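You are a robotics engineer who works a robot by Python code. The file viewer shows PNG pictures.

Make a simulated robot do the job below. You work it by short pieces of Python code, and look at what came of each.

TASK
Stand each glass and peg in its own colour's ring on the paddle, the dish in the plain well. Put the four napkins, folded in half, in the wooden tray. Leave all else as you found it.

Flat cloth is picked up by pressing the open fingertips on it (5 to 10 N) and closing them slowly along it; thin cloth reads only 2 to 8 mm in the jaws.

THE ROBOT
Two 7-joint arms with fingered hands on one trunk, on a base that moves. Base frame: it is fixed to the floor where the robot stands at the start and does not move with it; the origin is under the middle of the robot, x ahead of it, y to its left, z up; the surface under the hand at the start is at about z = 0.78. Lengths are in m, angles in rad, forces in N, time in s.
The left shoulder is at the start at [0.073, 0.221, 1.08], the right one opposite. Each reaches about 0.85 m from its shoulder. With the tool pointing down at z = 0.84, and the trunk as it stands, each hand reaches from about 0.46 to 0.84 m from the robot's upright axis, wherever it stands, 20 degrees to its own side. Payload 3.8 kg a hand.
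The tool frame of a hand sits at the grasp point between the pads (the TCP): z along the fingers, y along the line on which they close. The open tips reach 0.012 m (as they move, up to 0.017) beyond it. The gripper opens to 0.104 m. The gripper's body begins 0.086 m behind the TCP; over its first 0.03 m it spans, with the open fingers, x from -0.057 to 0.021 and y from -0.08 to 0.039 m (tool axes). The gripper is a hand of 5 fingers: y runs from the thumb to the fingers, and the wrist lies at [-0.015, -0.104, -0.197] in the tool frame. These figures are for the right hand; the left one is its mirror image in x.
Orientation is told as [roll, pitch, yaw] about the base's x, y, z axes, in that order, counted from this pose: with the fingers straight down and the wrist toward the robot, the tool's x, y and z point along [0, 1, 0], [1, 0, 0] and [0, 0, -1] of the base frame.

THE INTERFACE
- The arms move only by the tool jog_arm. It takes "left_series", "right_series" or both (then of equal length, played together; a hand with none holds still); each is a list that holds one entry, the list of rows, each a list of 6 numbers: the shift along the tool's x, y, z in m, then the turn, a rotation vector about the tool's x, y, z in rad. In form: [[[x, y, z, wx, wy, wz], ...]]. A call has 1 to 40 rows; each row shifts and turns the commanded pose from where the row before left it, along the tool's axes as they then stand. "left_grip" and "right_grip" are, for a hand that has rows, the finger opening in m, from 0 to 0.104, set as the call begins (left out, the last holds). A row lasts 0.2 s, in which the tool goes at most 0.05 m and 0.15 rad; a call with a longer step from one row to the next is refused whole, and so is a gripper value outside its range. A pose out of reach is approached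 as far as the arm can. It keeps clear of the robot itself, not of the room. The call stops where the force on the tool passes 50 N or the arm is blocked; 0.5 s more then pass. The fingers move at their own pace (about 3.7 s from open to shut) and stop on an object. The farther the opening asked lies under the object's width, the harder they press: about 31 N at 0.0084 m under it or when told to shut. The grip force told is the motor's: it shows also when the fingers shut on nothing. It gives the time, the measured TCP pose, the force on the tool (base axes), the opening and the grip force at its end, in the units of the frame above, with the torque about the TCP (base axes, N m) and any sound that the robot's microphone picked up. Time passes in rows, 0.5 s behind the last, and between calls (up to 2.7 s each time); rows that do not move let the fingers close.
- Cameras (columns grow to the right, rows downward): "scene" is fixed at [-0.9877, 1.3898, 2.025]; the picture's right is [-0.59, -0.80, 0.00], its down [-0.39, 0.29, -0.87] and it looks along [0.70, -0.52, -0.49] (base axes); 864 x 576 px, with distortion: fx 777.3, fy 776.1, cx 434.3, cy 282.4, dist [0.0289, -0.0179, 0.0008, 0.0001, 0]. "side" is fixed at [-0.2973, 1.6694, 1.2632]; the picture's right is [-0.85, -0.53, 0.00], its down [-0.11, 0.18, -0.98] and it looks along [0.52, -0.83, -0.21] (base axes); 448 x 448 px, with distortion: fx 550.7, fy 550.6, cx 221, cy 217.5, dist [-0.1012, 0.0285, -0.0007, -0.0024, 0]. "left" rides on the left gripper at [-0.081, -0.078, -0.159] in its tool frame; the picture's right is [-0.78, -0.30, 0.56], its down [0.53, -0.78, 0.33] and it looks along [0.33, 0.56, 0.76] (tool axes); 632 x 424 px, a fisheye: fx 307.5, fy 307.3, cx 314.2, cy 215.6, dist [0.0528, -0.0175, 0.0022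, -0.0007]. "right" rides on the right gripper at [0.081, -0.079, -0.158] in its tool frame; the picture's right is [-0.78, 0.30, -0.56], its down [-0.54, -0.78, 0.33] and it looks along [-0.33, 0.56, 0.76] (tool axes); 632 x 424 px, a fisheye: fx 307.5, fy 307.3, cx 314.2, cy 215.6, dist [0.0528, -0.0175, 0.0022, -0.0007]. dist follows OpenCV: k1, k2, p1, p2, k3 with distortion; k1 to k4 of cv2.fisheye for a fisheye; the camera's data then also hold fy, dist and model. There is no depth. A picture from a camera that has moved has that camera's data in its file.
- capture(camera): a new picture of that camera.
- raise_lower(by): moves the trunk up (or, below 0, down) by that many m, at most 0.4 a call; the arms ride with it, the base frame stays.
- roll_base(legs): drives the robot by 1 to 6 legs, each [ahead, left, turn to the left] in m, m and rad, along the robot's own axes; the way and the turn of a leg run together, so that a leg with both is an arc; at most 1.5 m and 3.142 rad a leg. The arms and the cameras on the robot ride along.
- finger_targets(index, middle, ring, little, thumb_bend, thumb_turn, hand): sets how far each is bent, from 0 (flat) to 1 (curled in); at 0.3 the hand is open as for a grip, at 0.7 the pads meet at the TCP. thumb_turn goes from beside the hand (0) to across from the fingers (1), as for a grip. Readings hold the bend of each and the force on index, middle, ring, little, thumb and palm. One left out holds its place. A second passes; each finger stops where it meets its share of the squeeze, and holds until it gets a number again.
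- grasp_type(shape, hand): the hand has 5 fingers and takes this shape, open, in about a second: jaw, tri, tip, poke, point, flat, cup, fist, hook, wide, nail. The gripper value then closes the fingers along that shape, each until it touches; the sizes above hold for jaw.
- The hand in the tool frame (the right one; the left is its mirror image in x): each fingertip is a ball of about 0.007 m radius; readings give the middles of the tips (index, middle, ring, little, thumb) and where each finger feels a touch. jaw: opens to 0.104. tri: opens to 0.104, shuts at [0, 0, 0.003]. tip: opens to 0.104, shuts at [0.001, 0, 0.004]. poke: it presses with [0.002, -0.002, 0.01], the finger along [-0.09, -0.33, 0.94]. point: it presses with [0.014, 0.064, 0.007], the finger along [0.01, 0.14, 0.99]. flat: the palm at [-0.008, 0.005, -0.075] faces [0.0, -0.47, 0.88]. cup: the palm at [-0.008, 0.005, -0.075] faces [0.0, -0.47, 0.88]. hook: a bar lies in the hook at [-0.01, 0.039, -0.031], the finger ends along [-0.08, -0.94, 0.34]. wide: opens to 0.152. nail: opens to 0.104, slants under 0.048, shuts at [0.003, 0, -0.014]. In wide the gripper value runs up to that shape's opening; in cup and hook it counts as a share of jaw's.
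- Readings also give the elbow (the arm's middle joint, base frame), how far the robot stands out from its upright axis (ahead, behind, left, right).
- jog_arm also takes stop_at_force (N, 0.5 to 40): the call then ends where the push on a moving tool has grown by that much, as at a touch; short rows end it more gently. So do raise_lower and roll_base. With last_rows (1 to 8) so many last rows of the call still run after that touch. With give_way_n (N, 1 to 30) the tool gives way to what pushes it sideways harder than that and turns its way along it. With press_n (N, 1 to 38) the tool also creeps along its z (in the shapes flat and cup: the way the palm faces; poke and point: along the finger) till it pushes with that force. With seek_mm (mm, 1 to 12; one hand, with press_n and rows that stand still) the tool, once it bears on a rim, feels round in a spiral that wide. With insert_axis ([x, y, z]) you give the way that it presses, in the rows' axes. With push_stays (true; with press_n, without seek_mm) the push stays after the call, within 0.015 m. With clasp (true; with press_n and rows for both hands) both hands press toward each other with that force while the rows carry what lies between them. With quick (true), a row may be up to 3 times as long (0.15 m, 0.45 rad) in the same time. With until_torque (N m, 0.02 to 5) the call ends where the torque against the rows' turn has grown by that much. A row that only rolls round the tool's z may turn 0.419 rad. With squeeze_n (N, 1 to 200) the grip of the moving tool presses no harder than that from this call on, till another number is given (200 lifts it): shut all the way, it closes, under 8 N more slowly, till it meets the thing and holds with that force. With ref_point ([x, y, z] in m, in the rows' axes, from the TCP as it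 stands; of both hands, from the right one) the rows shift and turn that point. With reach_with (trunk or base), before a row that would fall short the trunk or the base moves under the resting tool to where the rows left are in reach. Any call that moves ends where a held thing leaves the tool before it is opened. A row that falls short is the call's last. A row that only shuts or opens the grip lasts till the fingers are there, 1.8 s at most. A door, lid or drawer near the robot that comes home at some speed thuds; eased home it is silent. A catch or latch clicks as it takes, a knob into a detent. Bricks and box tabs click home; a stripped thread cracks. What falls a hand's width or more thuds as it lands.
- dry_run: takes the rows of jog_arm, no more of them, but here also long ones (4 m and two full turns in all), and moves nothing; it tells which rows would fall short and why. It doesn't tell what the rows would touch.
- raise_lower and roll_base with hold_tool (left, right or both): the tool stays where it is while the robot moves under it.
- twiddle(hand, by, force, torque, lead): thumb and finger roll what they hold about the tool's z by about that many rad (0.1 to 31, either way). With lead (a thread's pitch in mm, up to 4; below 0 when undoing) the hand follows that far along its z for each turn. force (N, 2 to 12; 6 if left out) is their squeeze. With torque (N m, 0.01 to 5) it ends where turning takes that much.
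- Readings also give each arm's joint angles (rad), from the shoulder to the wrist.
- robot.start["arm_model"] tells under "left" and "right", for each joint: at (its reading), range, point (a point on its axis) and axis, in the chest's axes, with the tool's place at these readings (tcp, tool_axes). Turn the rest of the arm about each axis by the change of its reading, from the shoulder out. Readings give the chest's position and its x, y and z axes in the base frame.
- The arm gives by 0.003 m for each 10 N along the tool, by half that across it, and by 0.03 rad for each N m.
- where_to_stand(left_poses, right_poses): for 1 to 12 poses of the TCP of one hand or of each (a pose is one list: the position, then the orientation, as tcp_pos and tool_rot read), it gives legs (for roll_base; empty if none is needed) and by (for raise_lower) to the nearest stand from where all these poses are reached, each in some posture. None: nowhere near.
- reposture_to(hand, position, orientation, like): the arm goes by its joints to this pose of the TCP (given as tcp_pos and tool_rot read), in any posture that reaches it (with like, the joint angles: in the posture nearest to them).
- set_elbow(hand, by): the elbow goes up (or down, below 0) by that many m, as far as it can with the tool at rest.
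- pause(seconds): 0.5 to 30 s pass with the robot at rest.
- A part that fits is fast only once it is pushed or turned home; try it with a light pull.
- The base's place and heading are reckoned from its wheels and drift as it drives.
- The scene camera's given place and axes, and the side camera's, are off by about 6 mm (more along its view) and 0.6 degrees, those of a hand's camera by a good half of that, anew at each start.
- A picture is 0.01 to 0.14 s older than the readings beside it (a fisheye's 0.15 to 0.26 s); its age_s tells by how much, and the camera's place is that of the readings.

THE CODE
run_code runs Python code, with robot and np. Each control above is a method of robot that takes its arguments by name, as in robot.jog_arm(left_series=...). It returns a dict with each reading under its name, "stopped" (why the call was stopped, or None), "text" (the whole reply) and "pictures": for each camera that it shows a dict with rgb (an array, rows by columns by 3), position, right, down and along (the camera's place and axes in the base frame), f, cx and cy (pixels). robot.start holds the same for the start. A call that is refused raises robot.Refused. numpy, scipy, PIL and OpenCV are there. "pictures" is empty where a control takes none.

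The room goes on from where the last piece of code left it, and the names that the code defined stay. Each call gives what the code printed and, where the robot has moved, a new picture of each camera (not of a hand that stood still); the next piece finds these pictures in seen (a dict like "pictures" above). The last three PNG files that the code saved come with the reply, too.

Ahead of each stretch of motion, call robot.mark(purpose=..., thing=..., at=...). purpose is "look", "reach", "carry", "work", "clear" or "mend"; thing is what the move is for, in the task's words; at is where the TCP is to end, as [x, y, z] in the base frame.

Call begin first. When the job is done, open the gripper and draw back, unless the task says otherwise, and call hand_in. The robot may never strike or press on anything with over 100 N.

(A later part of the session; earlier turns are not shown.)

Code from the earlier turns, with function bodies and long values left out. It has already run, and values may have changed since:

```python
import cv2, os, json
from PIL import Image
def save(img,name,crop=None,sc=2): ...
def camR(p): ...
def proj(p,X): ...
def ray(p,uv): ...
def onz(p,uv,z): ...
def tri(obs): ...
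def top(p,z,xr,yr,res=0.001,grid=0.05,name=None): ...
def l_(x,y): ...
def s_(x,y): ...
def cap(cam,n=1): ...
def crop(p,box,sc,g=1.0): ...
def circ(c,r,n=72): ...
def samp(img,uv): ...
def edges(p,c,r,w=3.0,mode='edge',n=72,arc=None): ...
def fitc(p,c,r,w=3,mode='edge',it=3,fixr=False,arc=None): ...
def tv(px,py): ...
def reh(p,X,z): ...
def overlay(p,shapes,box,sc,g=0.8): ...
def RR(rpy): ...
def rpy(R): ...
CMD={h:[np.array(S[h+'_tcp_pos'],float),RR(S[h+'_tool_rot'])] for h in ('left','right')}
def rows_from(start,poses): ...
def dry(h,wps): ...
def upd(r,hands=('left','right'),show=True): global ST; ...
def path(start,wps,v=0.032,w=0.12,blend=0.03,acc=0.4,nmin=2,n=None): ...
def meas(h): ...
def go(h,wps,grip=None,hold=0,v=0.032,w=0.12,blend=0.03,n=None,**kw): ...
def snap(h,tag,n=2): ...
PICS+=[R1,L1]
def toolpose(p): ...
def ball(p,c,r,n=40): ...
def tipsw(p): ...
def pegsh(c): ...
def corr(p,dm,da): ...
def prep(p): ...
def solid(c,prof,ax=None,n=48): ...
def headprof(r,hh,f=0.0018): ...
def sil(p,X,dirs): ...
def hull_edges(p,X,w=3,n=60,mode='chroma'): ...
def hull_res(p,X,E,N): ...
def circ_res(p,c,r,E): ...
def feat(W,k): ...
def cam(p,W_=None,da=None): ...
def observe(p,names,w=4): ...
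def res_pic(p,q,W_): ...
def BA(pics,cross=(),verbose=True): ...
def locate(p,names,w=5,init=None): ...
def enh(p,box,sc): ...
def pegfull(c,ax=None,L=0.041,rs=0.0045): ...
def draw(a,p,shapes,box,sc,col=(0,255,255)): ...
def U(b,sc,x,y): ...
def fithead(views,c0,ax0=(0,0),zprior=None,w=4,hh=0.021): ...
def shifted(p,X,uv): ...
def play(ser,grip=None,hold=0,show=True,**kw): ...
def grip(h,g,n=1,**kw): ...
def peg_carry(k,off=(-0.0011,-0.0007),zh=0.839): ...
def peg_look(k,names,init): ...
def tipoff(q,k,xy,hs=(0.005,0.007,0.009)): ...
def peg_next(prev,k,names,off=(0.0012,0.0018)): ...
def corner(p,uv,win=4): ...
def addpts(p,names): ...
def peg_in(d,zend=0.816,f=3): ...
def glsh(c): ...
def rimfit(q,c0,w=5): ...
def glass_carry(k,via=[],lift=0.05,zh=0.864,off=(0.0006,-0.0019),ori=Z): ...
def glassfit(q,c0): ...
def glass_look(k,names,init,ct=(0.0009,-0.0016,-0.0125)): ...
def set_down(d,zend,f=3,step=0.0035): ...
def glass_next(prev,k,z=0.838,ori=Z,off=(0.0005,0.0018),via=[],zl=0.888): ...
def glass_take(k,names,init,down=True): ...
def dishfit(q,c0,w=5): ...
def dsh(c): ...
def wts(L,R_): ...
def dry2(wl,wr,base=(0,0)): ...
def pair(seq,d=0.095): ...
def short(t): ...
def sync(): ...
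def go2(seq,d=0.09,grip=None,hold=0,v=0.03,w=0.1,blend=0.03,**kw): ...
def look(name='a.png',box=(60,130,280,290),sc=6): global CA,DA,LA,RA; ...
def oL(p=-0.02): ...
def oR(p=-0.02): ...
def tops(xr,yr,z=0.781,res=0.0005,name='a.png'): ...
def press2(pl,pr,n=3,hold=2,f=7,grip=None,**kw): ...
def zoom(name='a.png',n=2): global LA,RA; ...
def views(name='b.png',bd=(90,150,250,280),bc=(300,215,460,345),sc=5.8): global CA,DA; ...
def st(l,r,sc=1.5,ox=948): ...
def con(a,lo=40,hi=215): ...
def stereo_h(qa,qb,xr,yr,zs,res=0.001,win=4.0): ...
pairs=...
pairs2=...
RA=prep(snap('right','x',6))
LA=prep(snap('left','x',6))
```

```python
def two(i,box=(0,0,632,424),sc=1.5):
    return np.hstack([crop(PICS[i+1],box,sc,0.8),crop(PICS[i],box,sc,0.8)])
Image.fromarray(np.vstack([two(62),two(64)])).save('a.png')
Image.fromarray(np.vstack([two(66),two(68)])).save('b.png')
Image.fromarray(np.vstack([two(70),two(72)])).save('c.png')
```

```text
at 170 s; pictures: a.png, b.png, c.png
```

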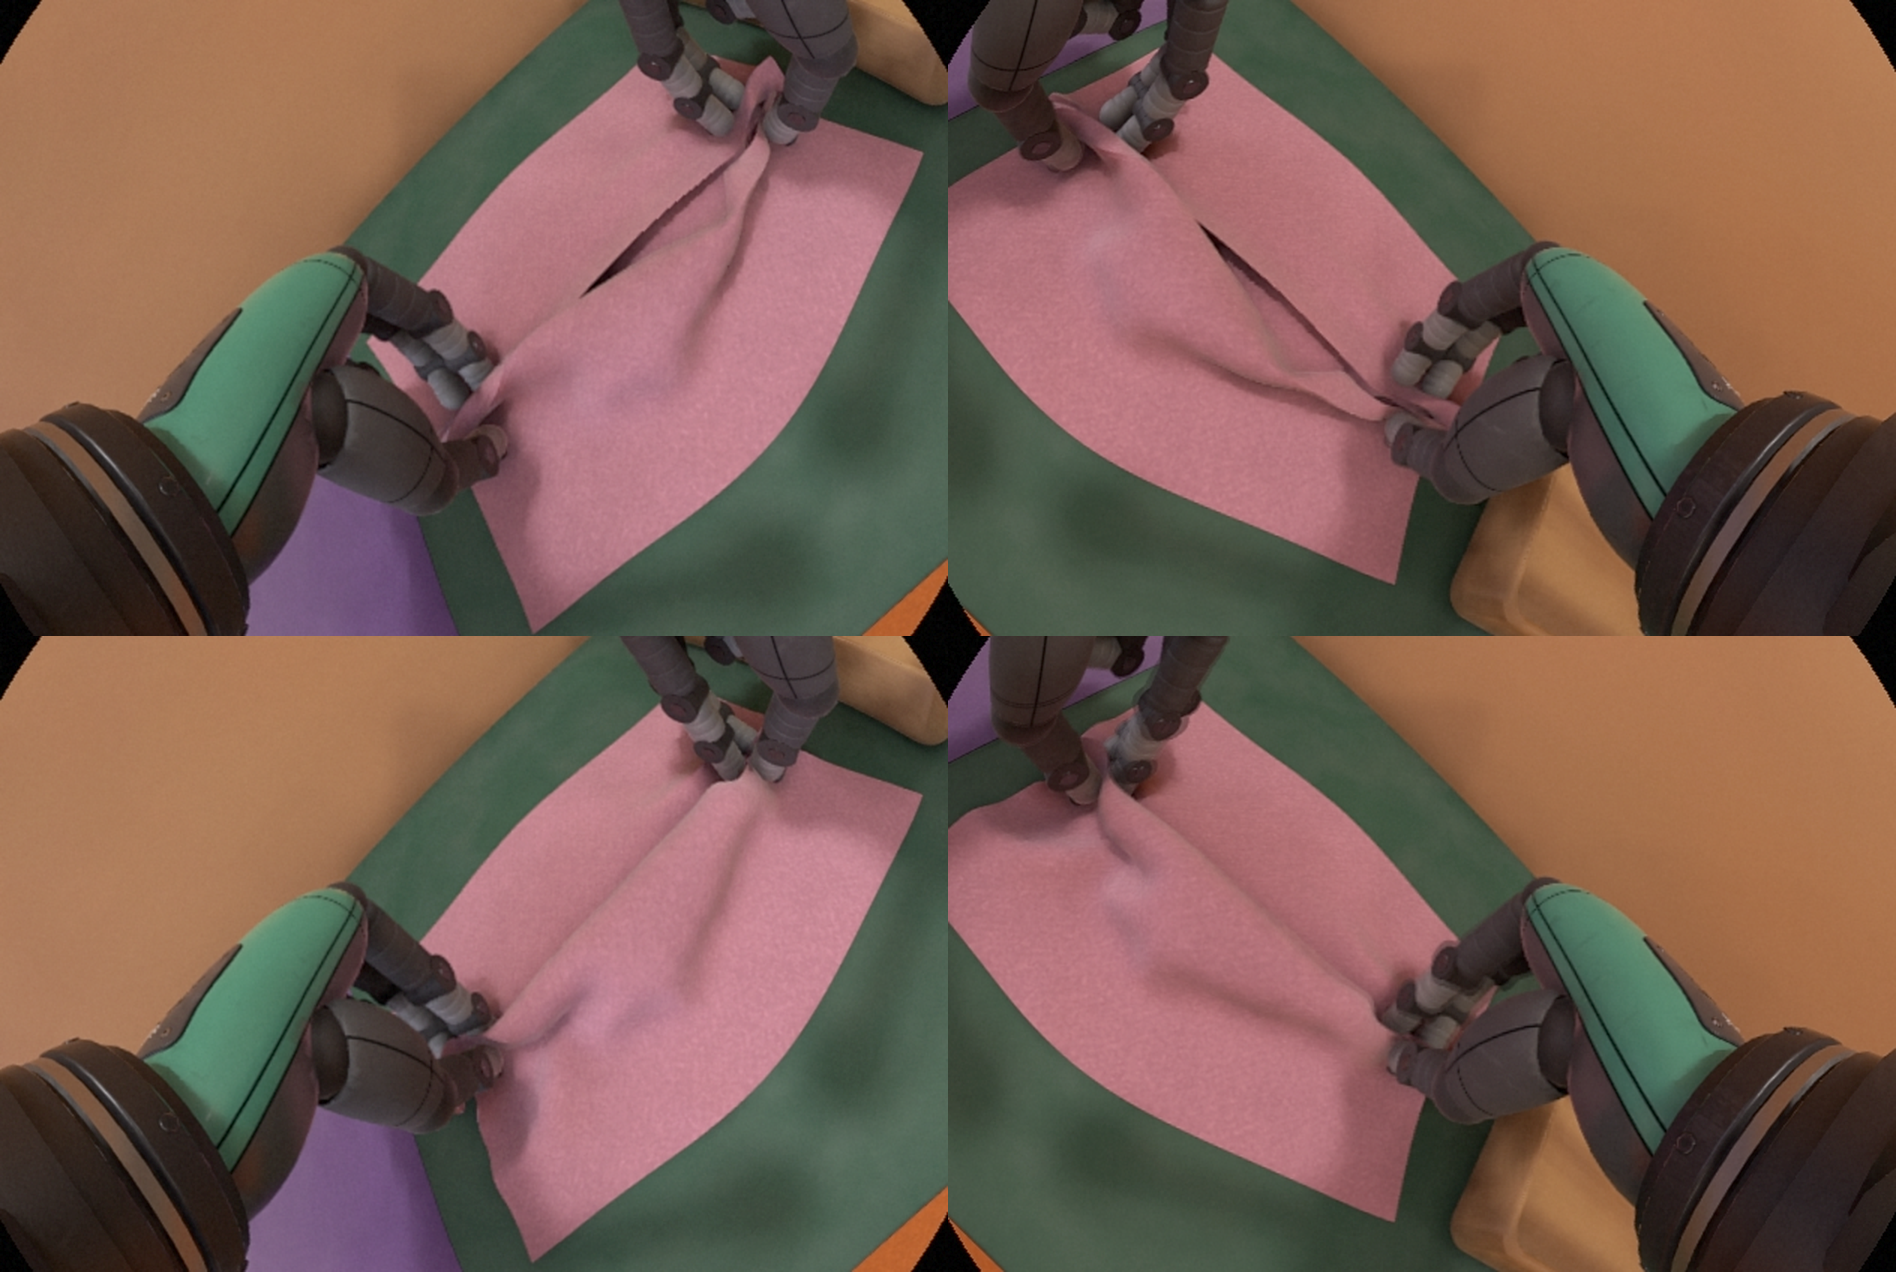

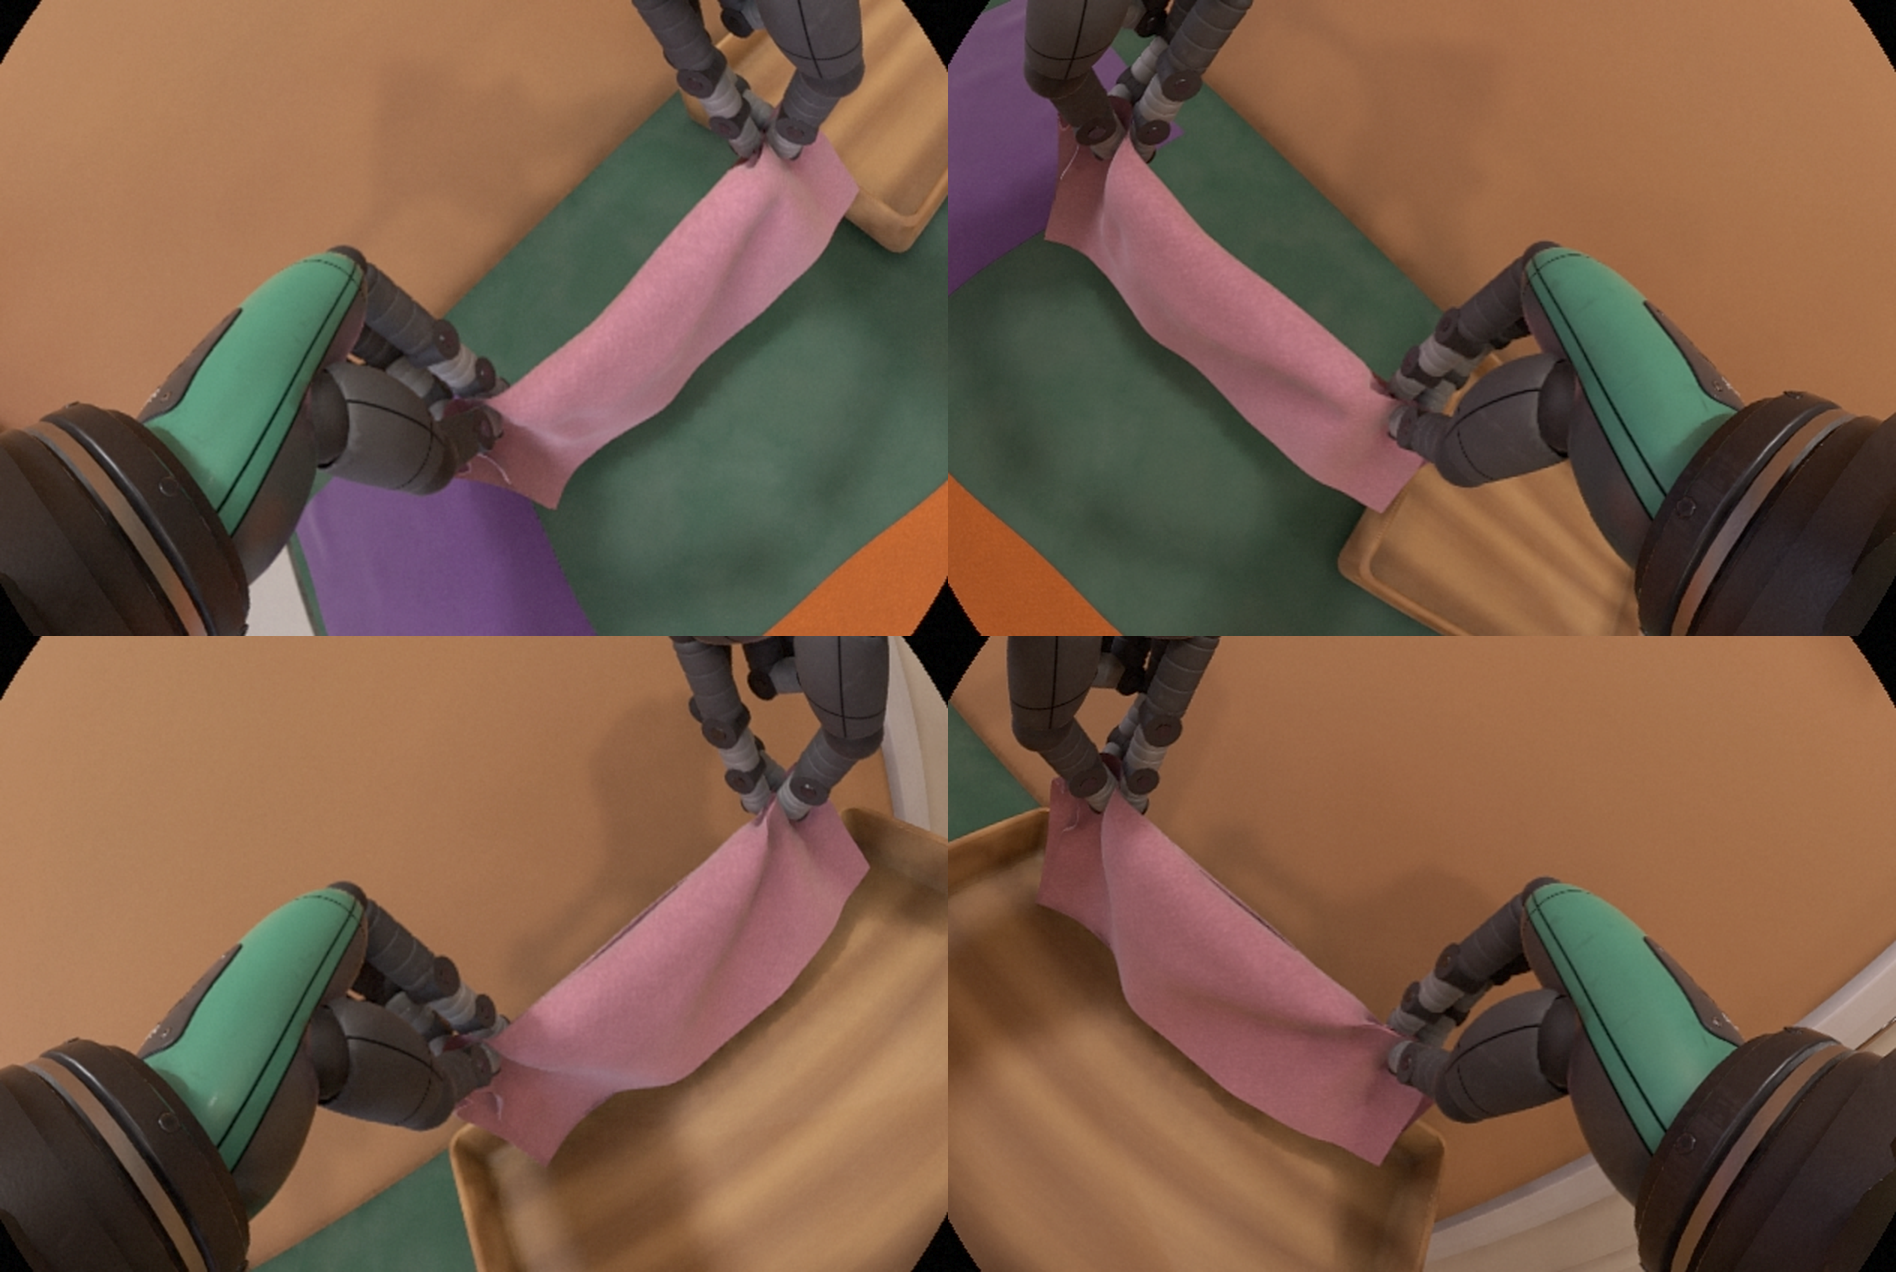

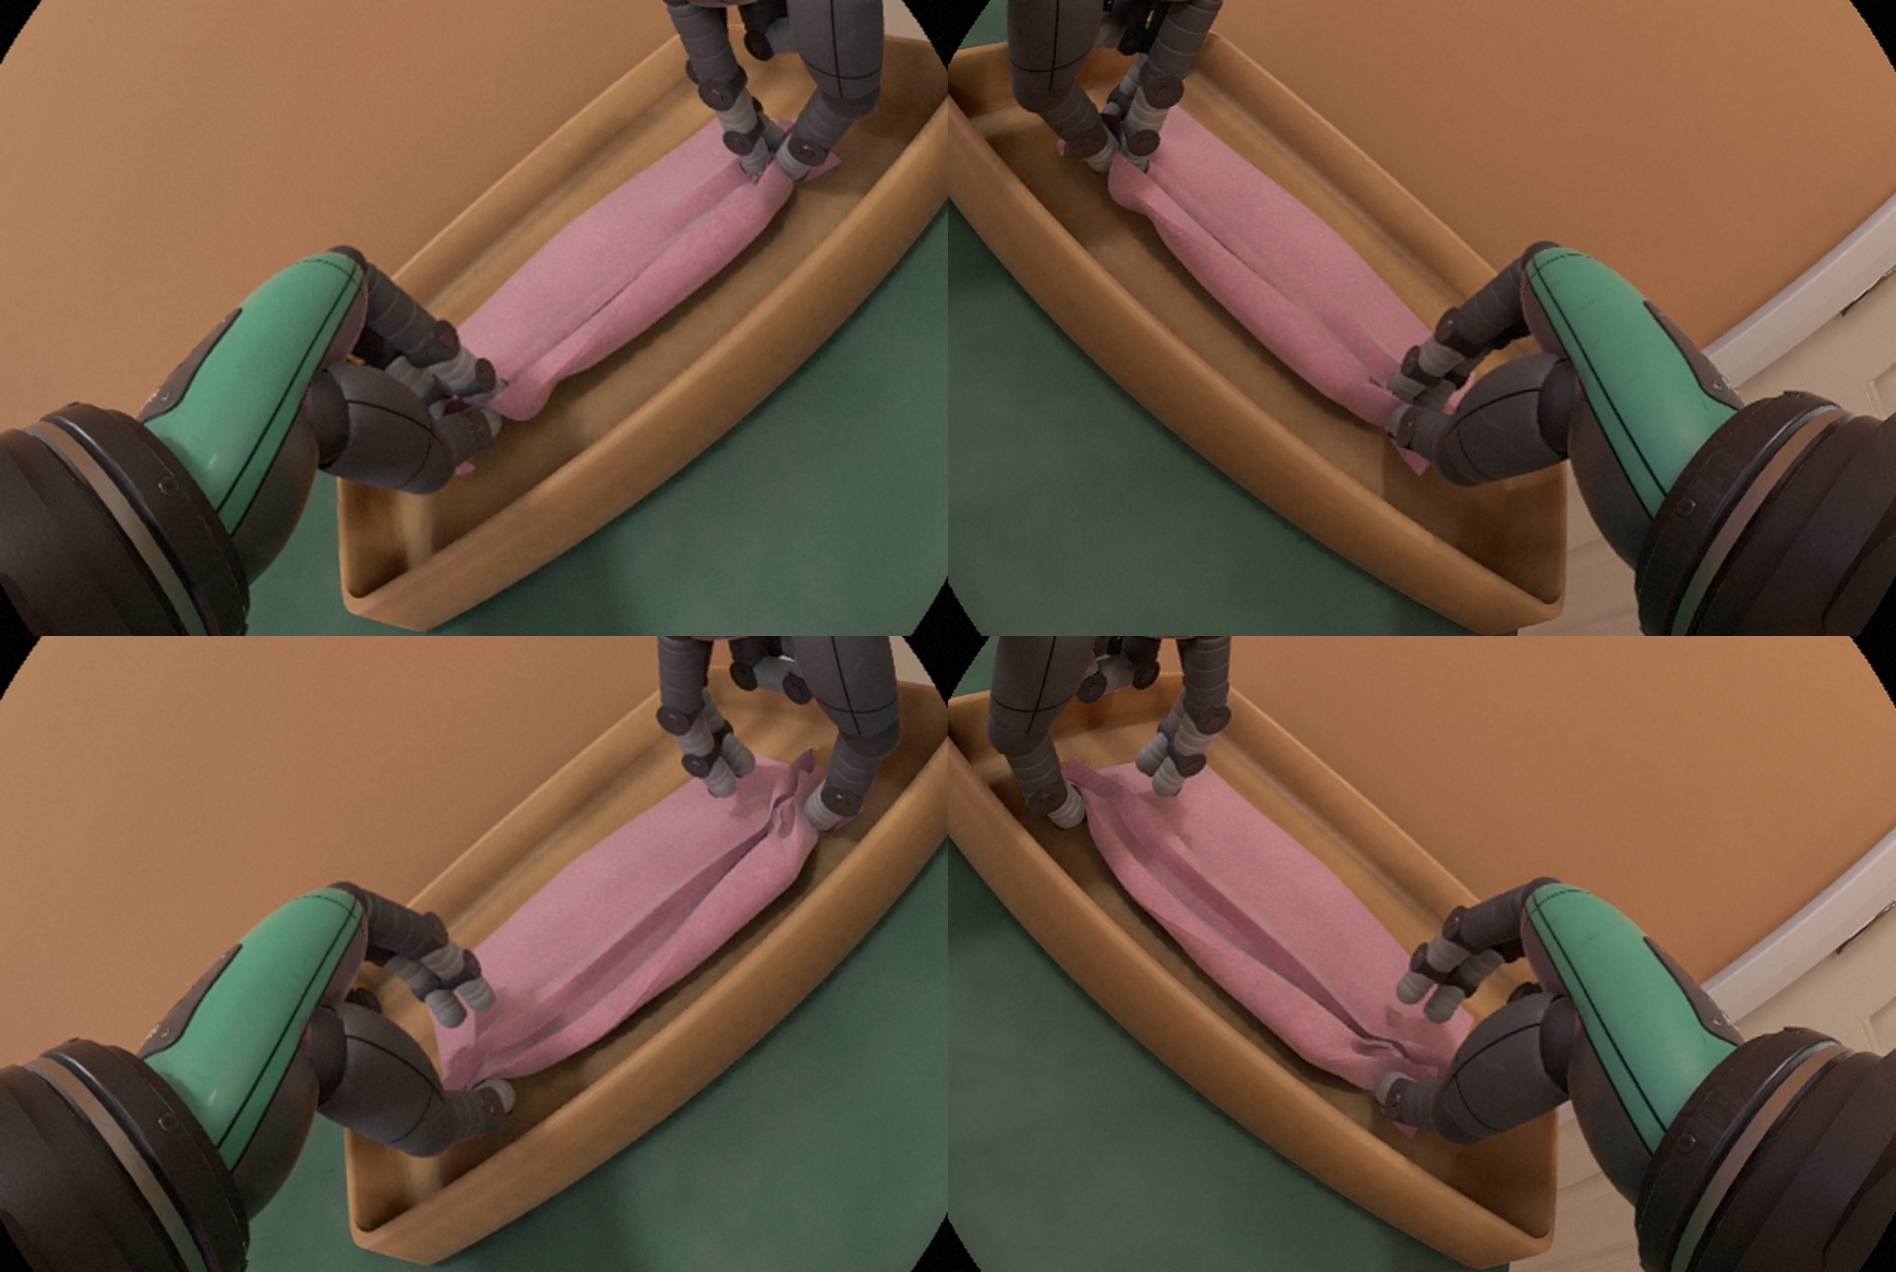

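```python
def st2(i,l,r,sc=1.5,ox=948):
    return tri([(cam(prep(PICS[i+1])),(np.array(l)+.5)/sc-.5),(cam(prep(PICS[i])),(np.array(r)-[ox,0]+.5)/sc-.5)])
print('hang R corner',st2(68,(868,229),(1380,529)),PICS[68]['tcp'])
print('hang L corner',st2(68,(548,527),(1040,268)),PICS[69]['tcp'])
print('hang R flap',st2(68,(830,169),(1433,464)))
print('hang L flap',st2(68,(458,474),(1052,145)))
print('lay R piece',st2(70,(839,160),(1422,473)),PICS[70]['tcp'])
print('lay L piece',st2(70,(462,472),(1060,150)),PICS[71]['tcp'])
bl=(470,60,610,200);br=(230,230,370,370)
Image.fromarray(np.vstack([np.hstack([crop(PICS[i+1],bl,4.5,0.7) for i in (68,70,72)]),np.hstack([crop(PICS[i],br,4.5,0.7) for i in (68,70,72)])])).save('a.png')
Image.fromarray(np.hstack([crop(LA,(500,100,580,190),11,0.8),crop(RA,(225,265,305,355),11,0.8)])).save('b.png')
```

```text
hang R corner (array([ 0.895 , -0.1153,  0.817 ]), [array([-1.3, -1.5]), array([-1.2,  1.5])]) [ 0.9031 -0.0743  0.8935]
hang L corner (array([0.8999, 0.1243, 0.7925]), [array([-0.8, -1.4]), array([-1.2,  1.1])]) [0.9025 0.0985 0.8924]
hang R flap (array([ 0.9063, -0.1059,  0.8636]), [array([-3.9, -6. ]), array([-5.1,  4.8])])
hang L flap (array([0.8804, 0.1147, 0.8882]), [array([-1. , -1.5]), array([-1.2,  1.2])])
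lay R piece (array([ 0.7832, -0.0946,  0.787 ]), [array([-2.3, -2.7]), array([-2.2,  2.7])]) [ 0.7981 -0.072   0.8047]
lay L piece (array([0.7845, 0.1206, 0.79  ]), [array([-1. , -1.4]), array([-1.2,  1.2])]) [0.7975 0.1003 0.8037]
at 170 s; pictures: a.png, b.png
```

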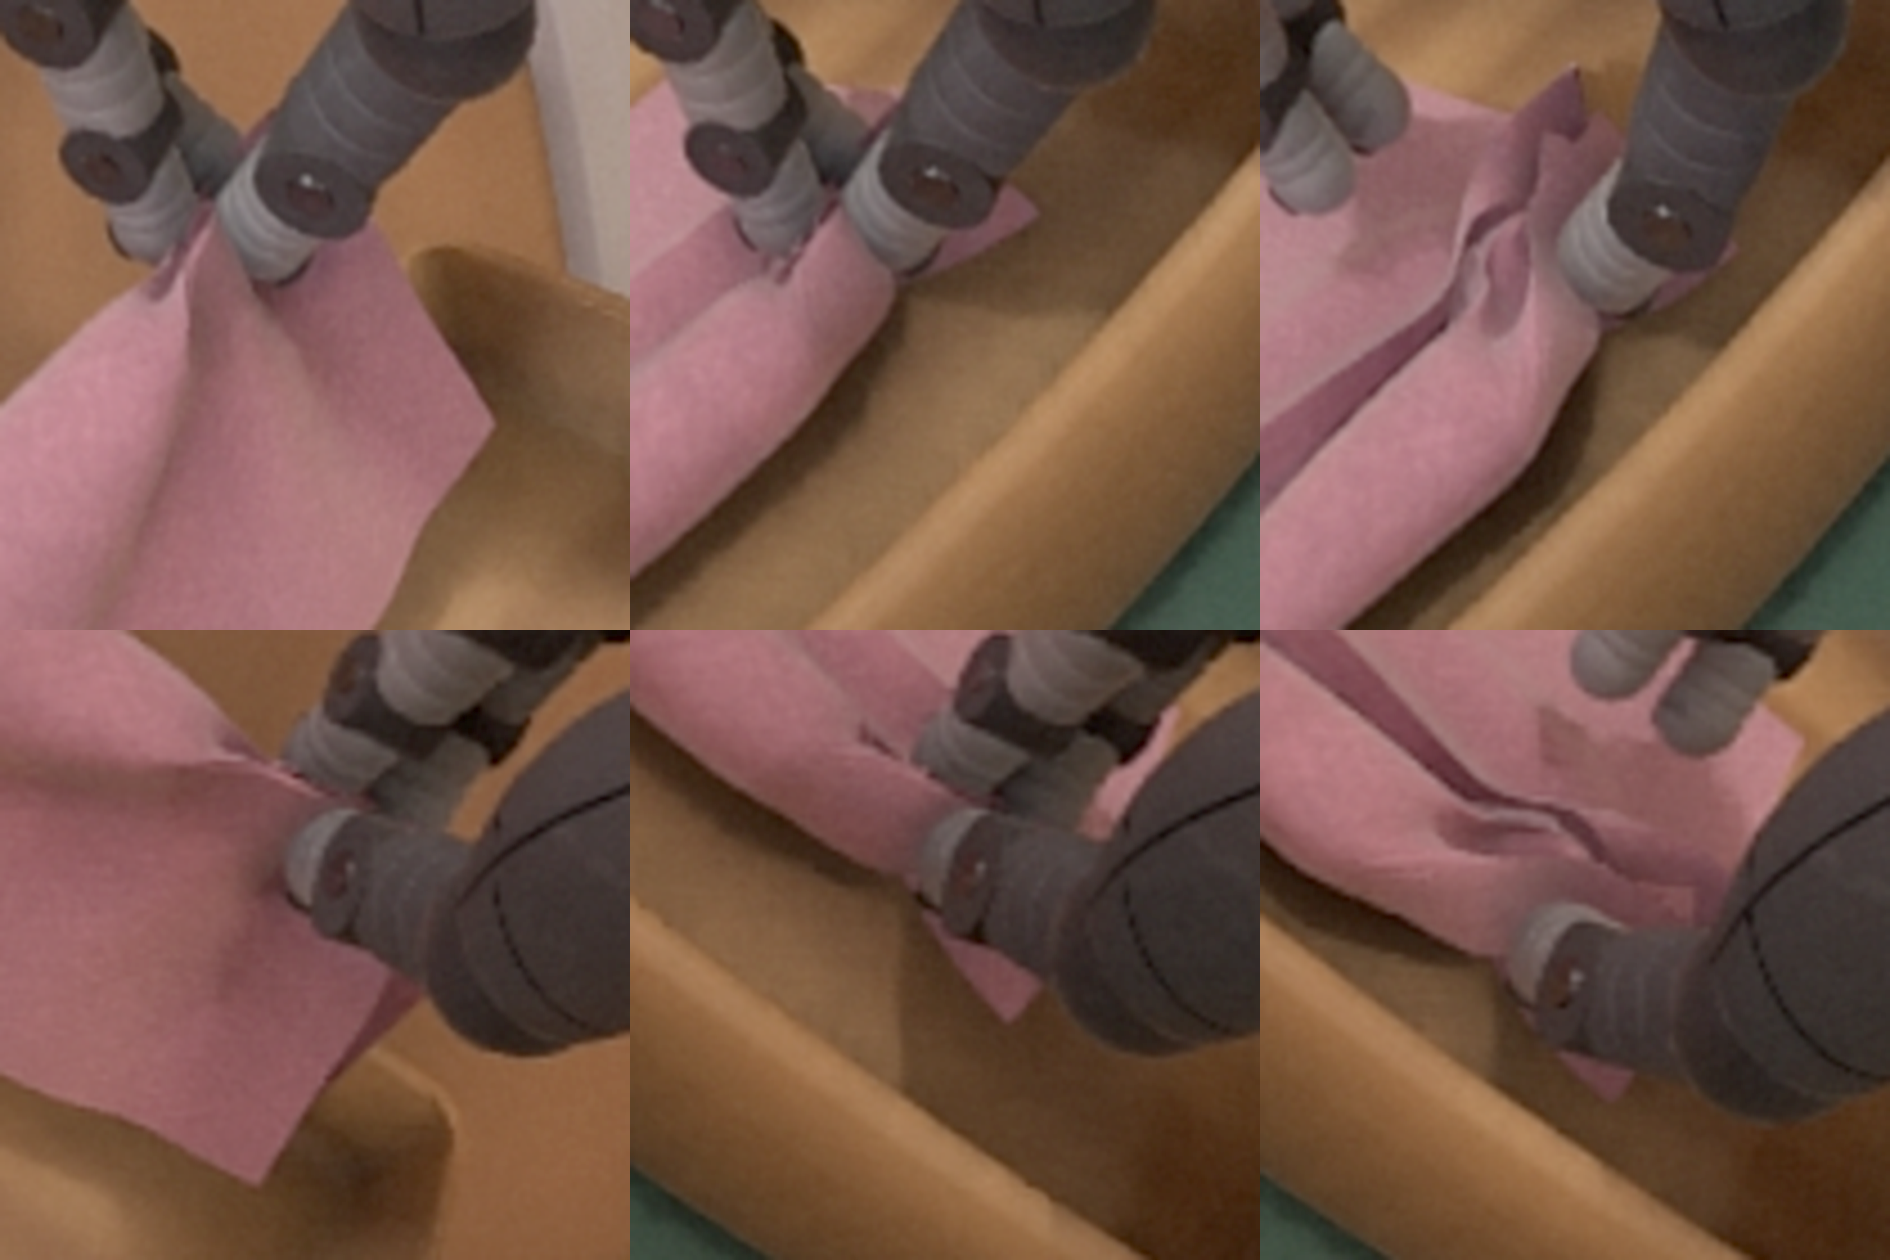

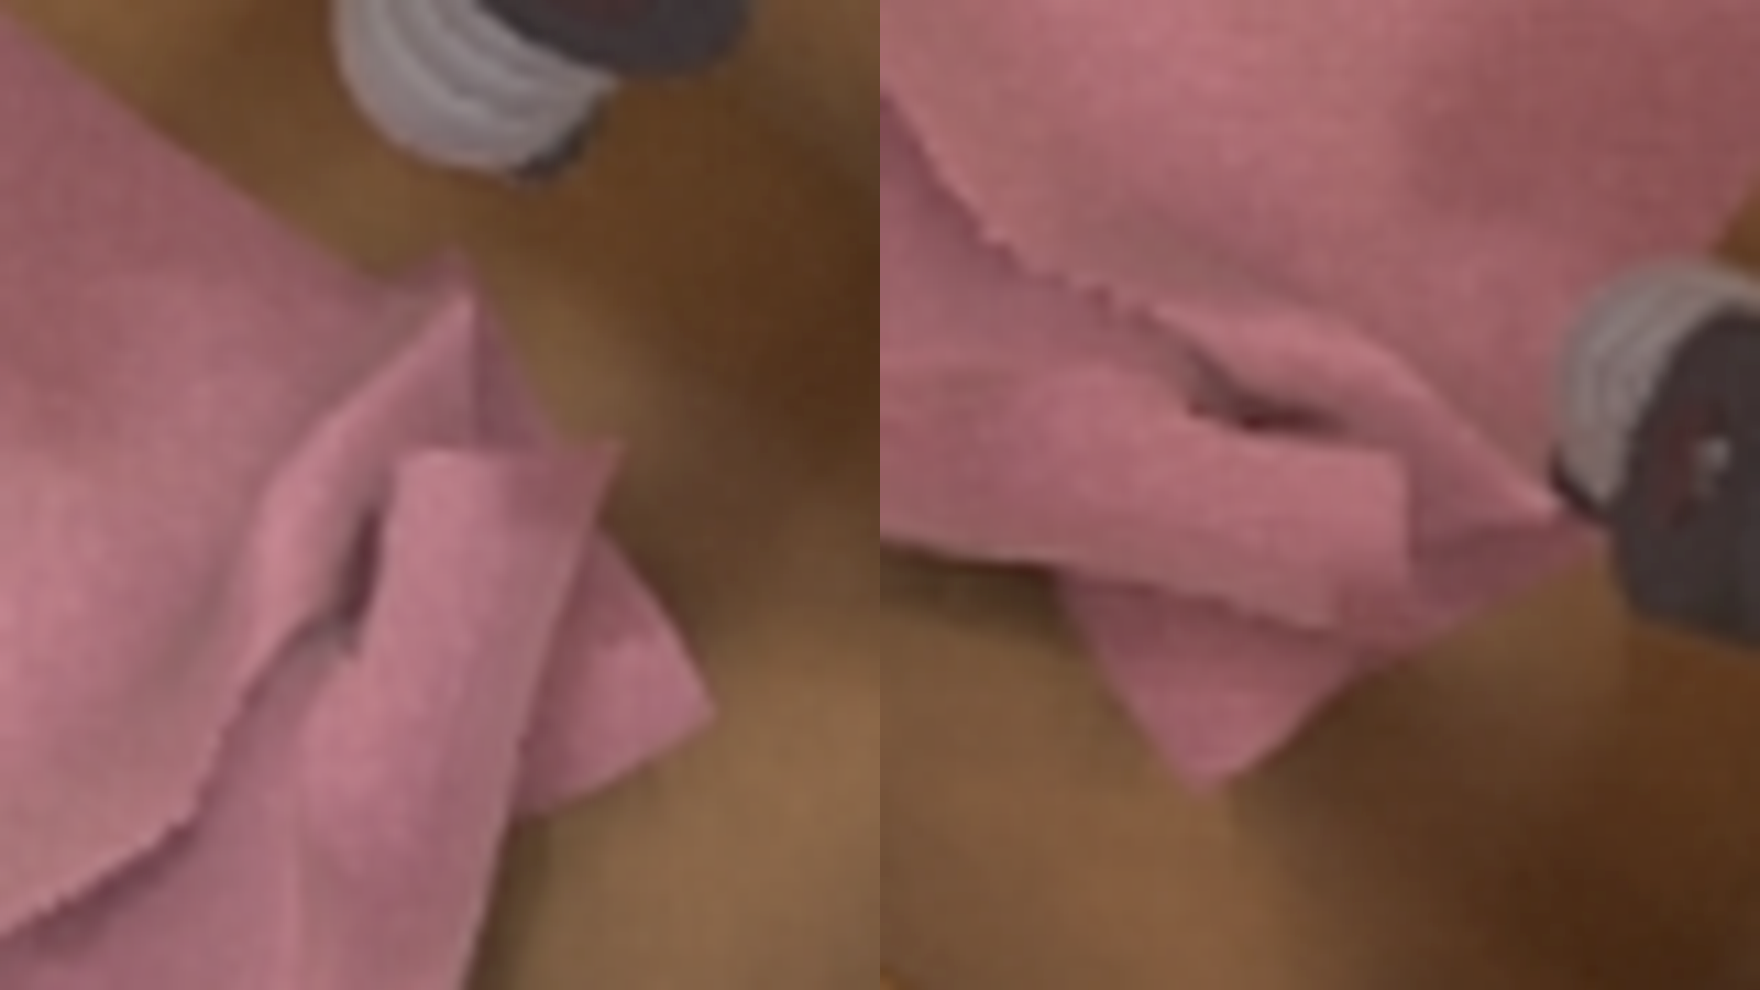

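```python
def avgf(h,n=12):
    ps=[robot.capture(camera=h) for _ in range(n)]
    ps=[(q['pictures'][h] if 'pictures' in q else q) for q in ps]
    return np.mean([q['rgb'].astype(float) for q in ps],0)
fl=avgf('left');fr=avgf('right')
def topf(p,f,z,xr,yr,res):
    xs=np.arange(xr[1],xr[0],-res); ys=np.arange(yr[1],yr[0],-res)
    Y,X=np.meshgrid(ys,xs); Wd=np.stack([X,Y,np.full_like(X,z)],-1)
    uv=proj(p,Wd).astype(np.float32)
    return cv2.remap(f.astype(np.float32),uv[...,0],uv[...,1],cv2.INTER_CUBIC)
out=[]
for p_,f in ((LA,fl),(RA,fr)):
    t=topf(cam(p_),f,0.787,(0.75,0.91),(-0.13,0.15),0.0002).mean(-1)
    t=cv2.GaussianBlur(t,(0,0),5)
    b=cv2.GaussianBlur(t,(0,0),45)
    out.append(np.clip(128+(t-b)*22,0,255).astype(np.uint8))
Image.fromarray(np.vstack(out)).save('a.png')
```

```text
at 170 s; pictures: a.png
```

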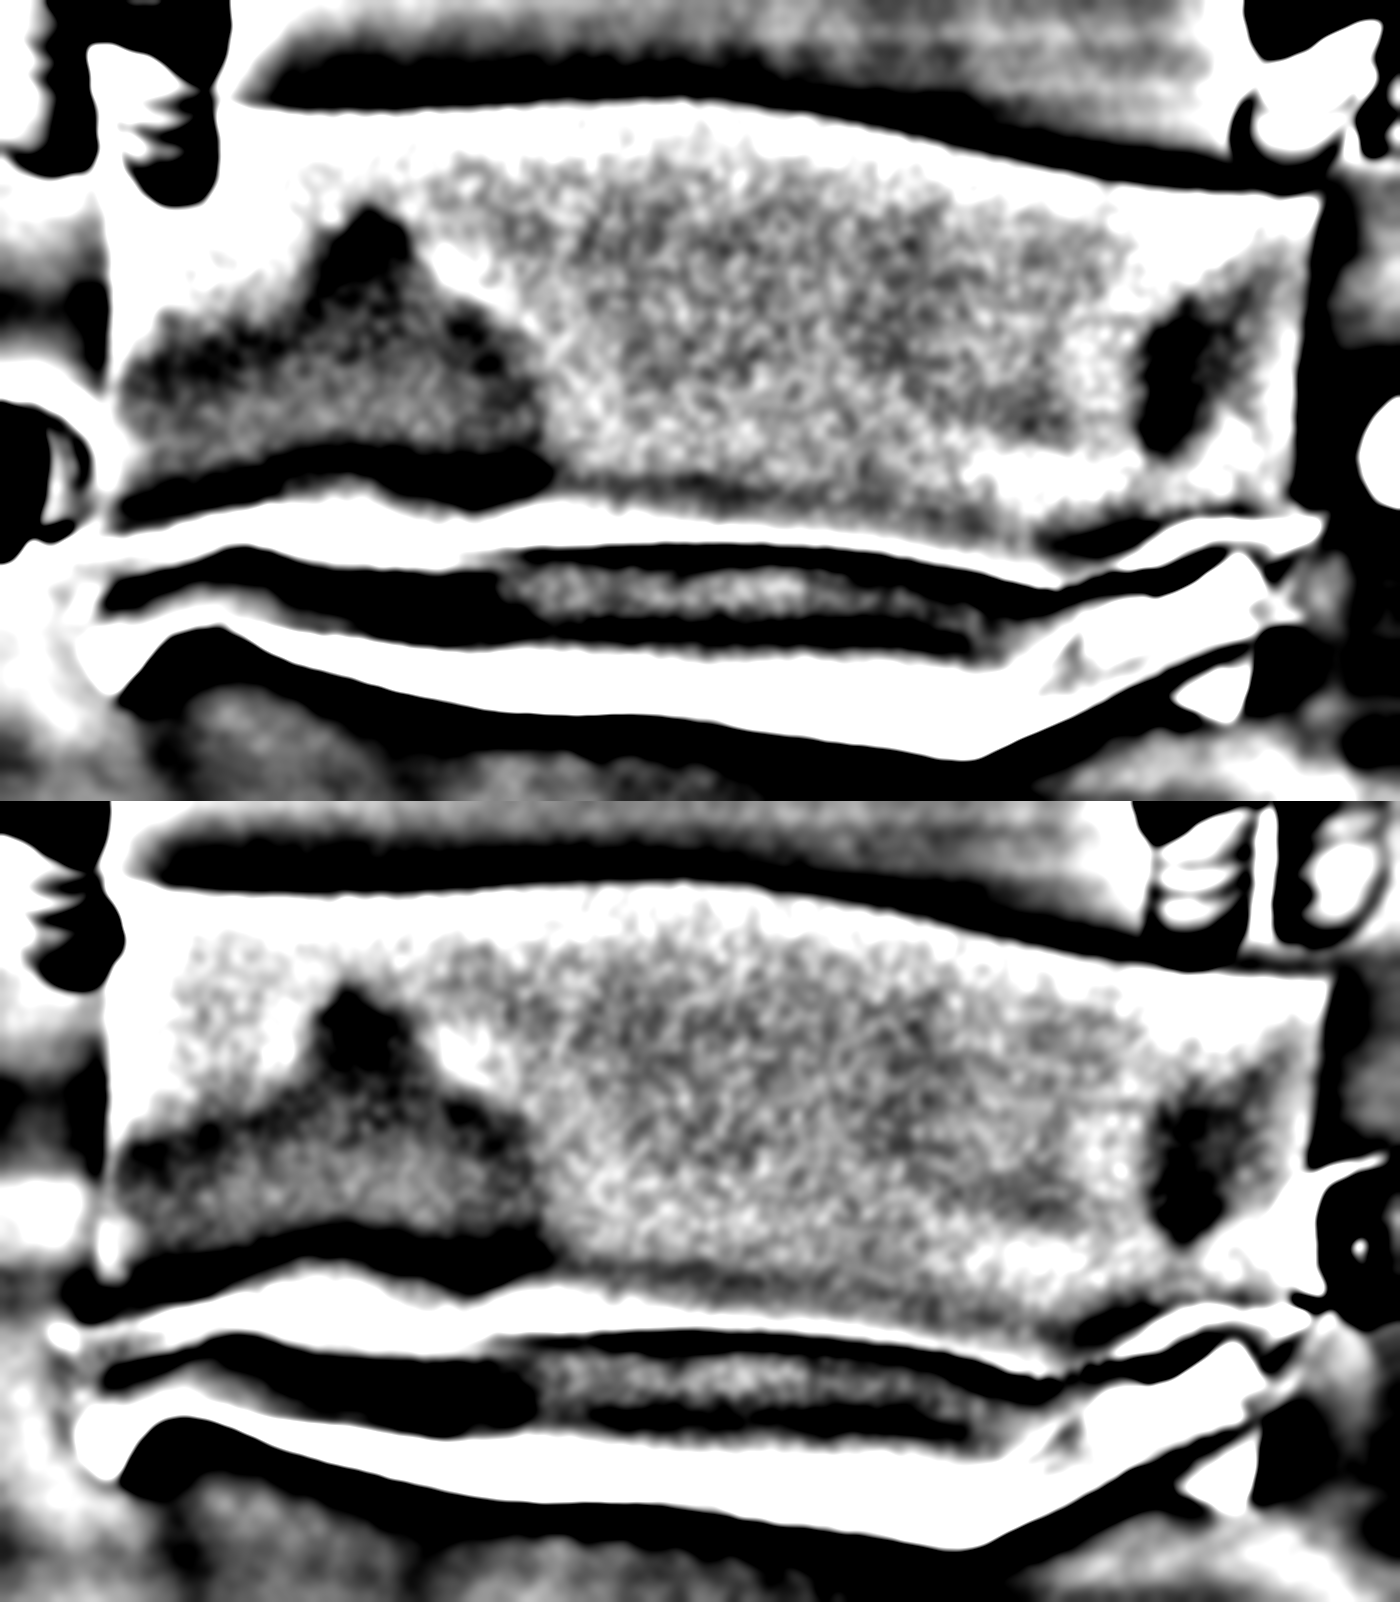

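```python
Image.fromarray(np.vstack([two(52),two(54)])).save('a.png')
Image.fromarray(np.vstack([two(56),two(58)])).save('b.png')
for i in range(52,74): print(i,PICS[i]['hand'],np.round(PICS[i]['tcp'],4),np.round(PICS[i]['tips'][[0,1,4]],3).tolist())
```

```text
52 right [0.7881 0.2345 0.7951] [[0.008, 0.032, 0.004], [-0.009, 0.032, 0.004], [0.0, -0.033, 0.002]]
53 left [0.791  0.4141 0.7929] [[-0.008, 0.032, 0.004], [0.009, 0.032, 0.003], [0.0, -0.033, 0.003]]
54 right [0.7875 0.2351 0.7931] [[0.008, -0.004, 0.002], [-0.007, -0.001, 0.003], [0.001, -0.01, -0.001]]
55 left [0.7924 0.4138 0.7946] [[-0.008, -0.003, 0.002], [0.008, 0.005, 0.005], [-0.0, -0.03, 0.003]]
56 right [0.7875 0.2351 0.7931] [[0.008, -0.004, 0.002], [-0.007, -0.001, 0.003], [0.001, -0.01, -0.001]]
57 left [0.7924 0.4138 0.7946] [[-0.008, -0.003, 0.002], [0.008, 0.005, 0.005], [-0.0, -0.03, 0.003]]
58 right [0.7872 0.2349 0.8213] [[0.008, -0.001, 0.003], [-0.008, -0.004, 0.002], [0.0, -0.007, -0.0]]
59 left [0.7909 0.4135 0.8177] [[-0.011, -0.002, 0.002], [0.009, -0.004, 0.001], [-0.002, -0.006, -0.001]]
60 right [0.7906 0.2354 0.8153] [[0.009, 0.044, 0.004], [-0.009, 0.045, 0.004], [0.0, -0.045, 0.004]]
61 left [0.7816 0.4141 0.815 ] [[-0.008, 0.043, 0.003], [0.009, 0.045, 0.003], [-0.0, -0.046, 0.003]]
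62 right [0.7918 0.2359 0.7932] [[0.008, 0.013, 0.003], [-0.01, 0.014, 0.002], [0.001, -0.012, 0.001]]
63 left [0.7808 0.4127 0.7919] [[-0.008, 0.012, 0.003], [0.009, 0.013, 0.002], [-0.0, -0.014, 0.001]]
64 right [0.7897 0.2381 0.7954] [[0.009, 0.006, 0.005], [-0.011, 0.004, 0.003], [0.0, -0.008, 0.002]]
65 left [0.7793 0.4124 0.7948] [[-0.006, 0.006, 0.005], [0.007, 0.003, 0.004], [-0.002, -0.008, 0.003]]
66 right [0.785  0.2387 0.9233] [[0.006, 0.005, 0.004], [-0.008, 0.006, 0.003], [0.0, -0.008, 0.002]]
67 left [0.7851 0.411  0.9227] [[-0.01, 0.003, 0.004], [0.012, -0.002, 0.002], [-0.002, -0.008, 0.002]]
68 right [ 0.9031 -0.0743  0.8935] [[0.006, 0.005, 0.004], [-0.008, 0.006, 0.003], [0.0, -0.008, 0.002]]
69 left [0.9025 0.0985 0.8924] [[-0.01, 0.002, 0.004], [0.011, -0.002, 0.0], [0.0, -0.008, 0.003]]
70 right [ 0.7981 -0.072   0.8047] [[0.006, 0.005, 0.004], [-0.008, 0.006, 0.003], [0.0, -0.008, 0.002]]
71 left [0.7975 0.1003 0.8037] [[-0.01, 0.002, 0.004], [0.011, -0.002, 0.0], [0.0, -0.008, 0.003]]
72 right [ 0.7962 -0.0722  0.8096] [[0.009, 0.022, 0.004], [-0.009, 0.021, 0.004], [-0.0, -0.024, 0.003]]
73 left [0.7952 0.1    0.8078] [[-0.008, 0.022, 0.004], [0.007, 0.022, 0.003], [0.0, -0.024, 0.002]]
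at 170 s; pictures: a.png, b.png
```

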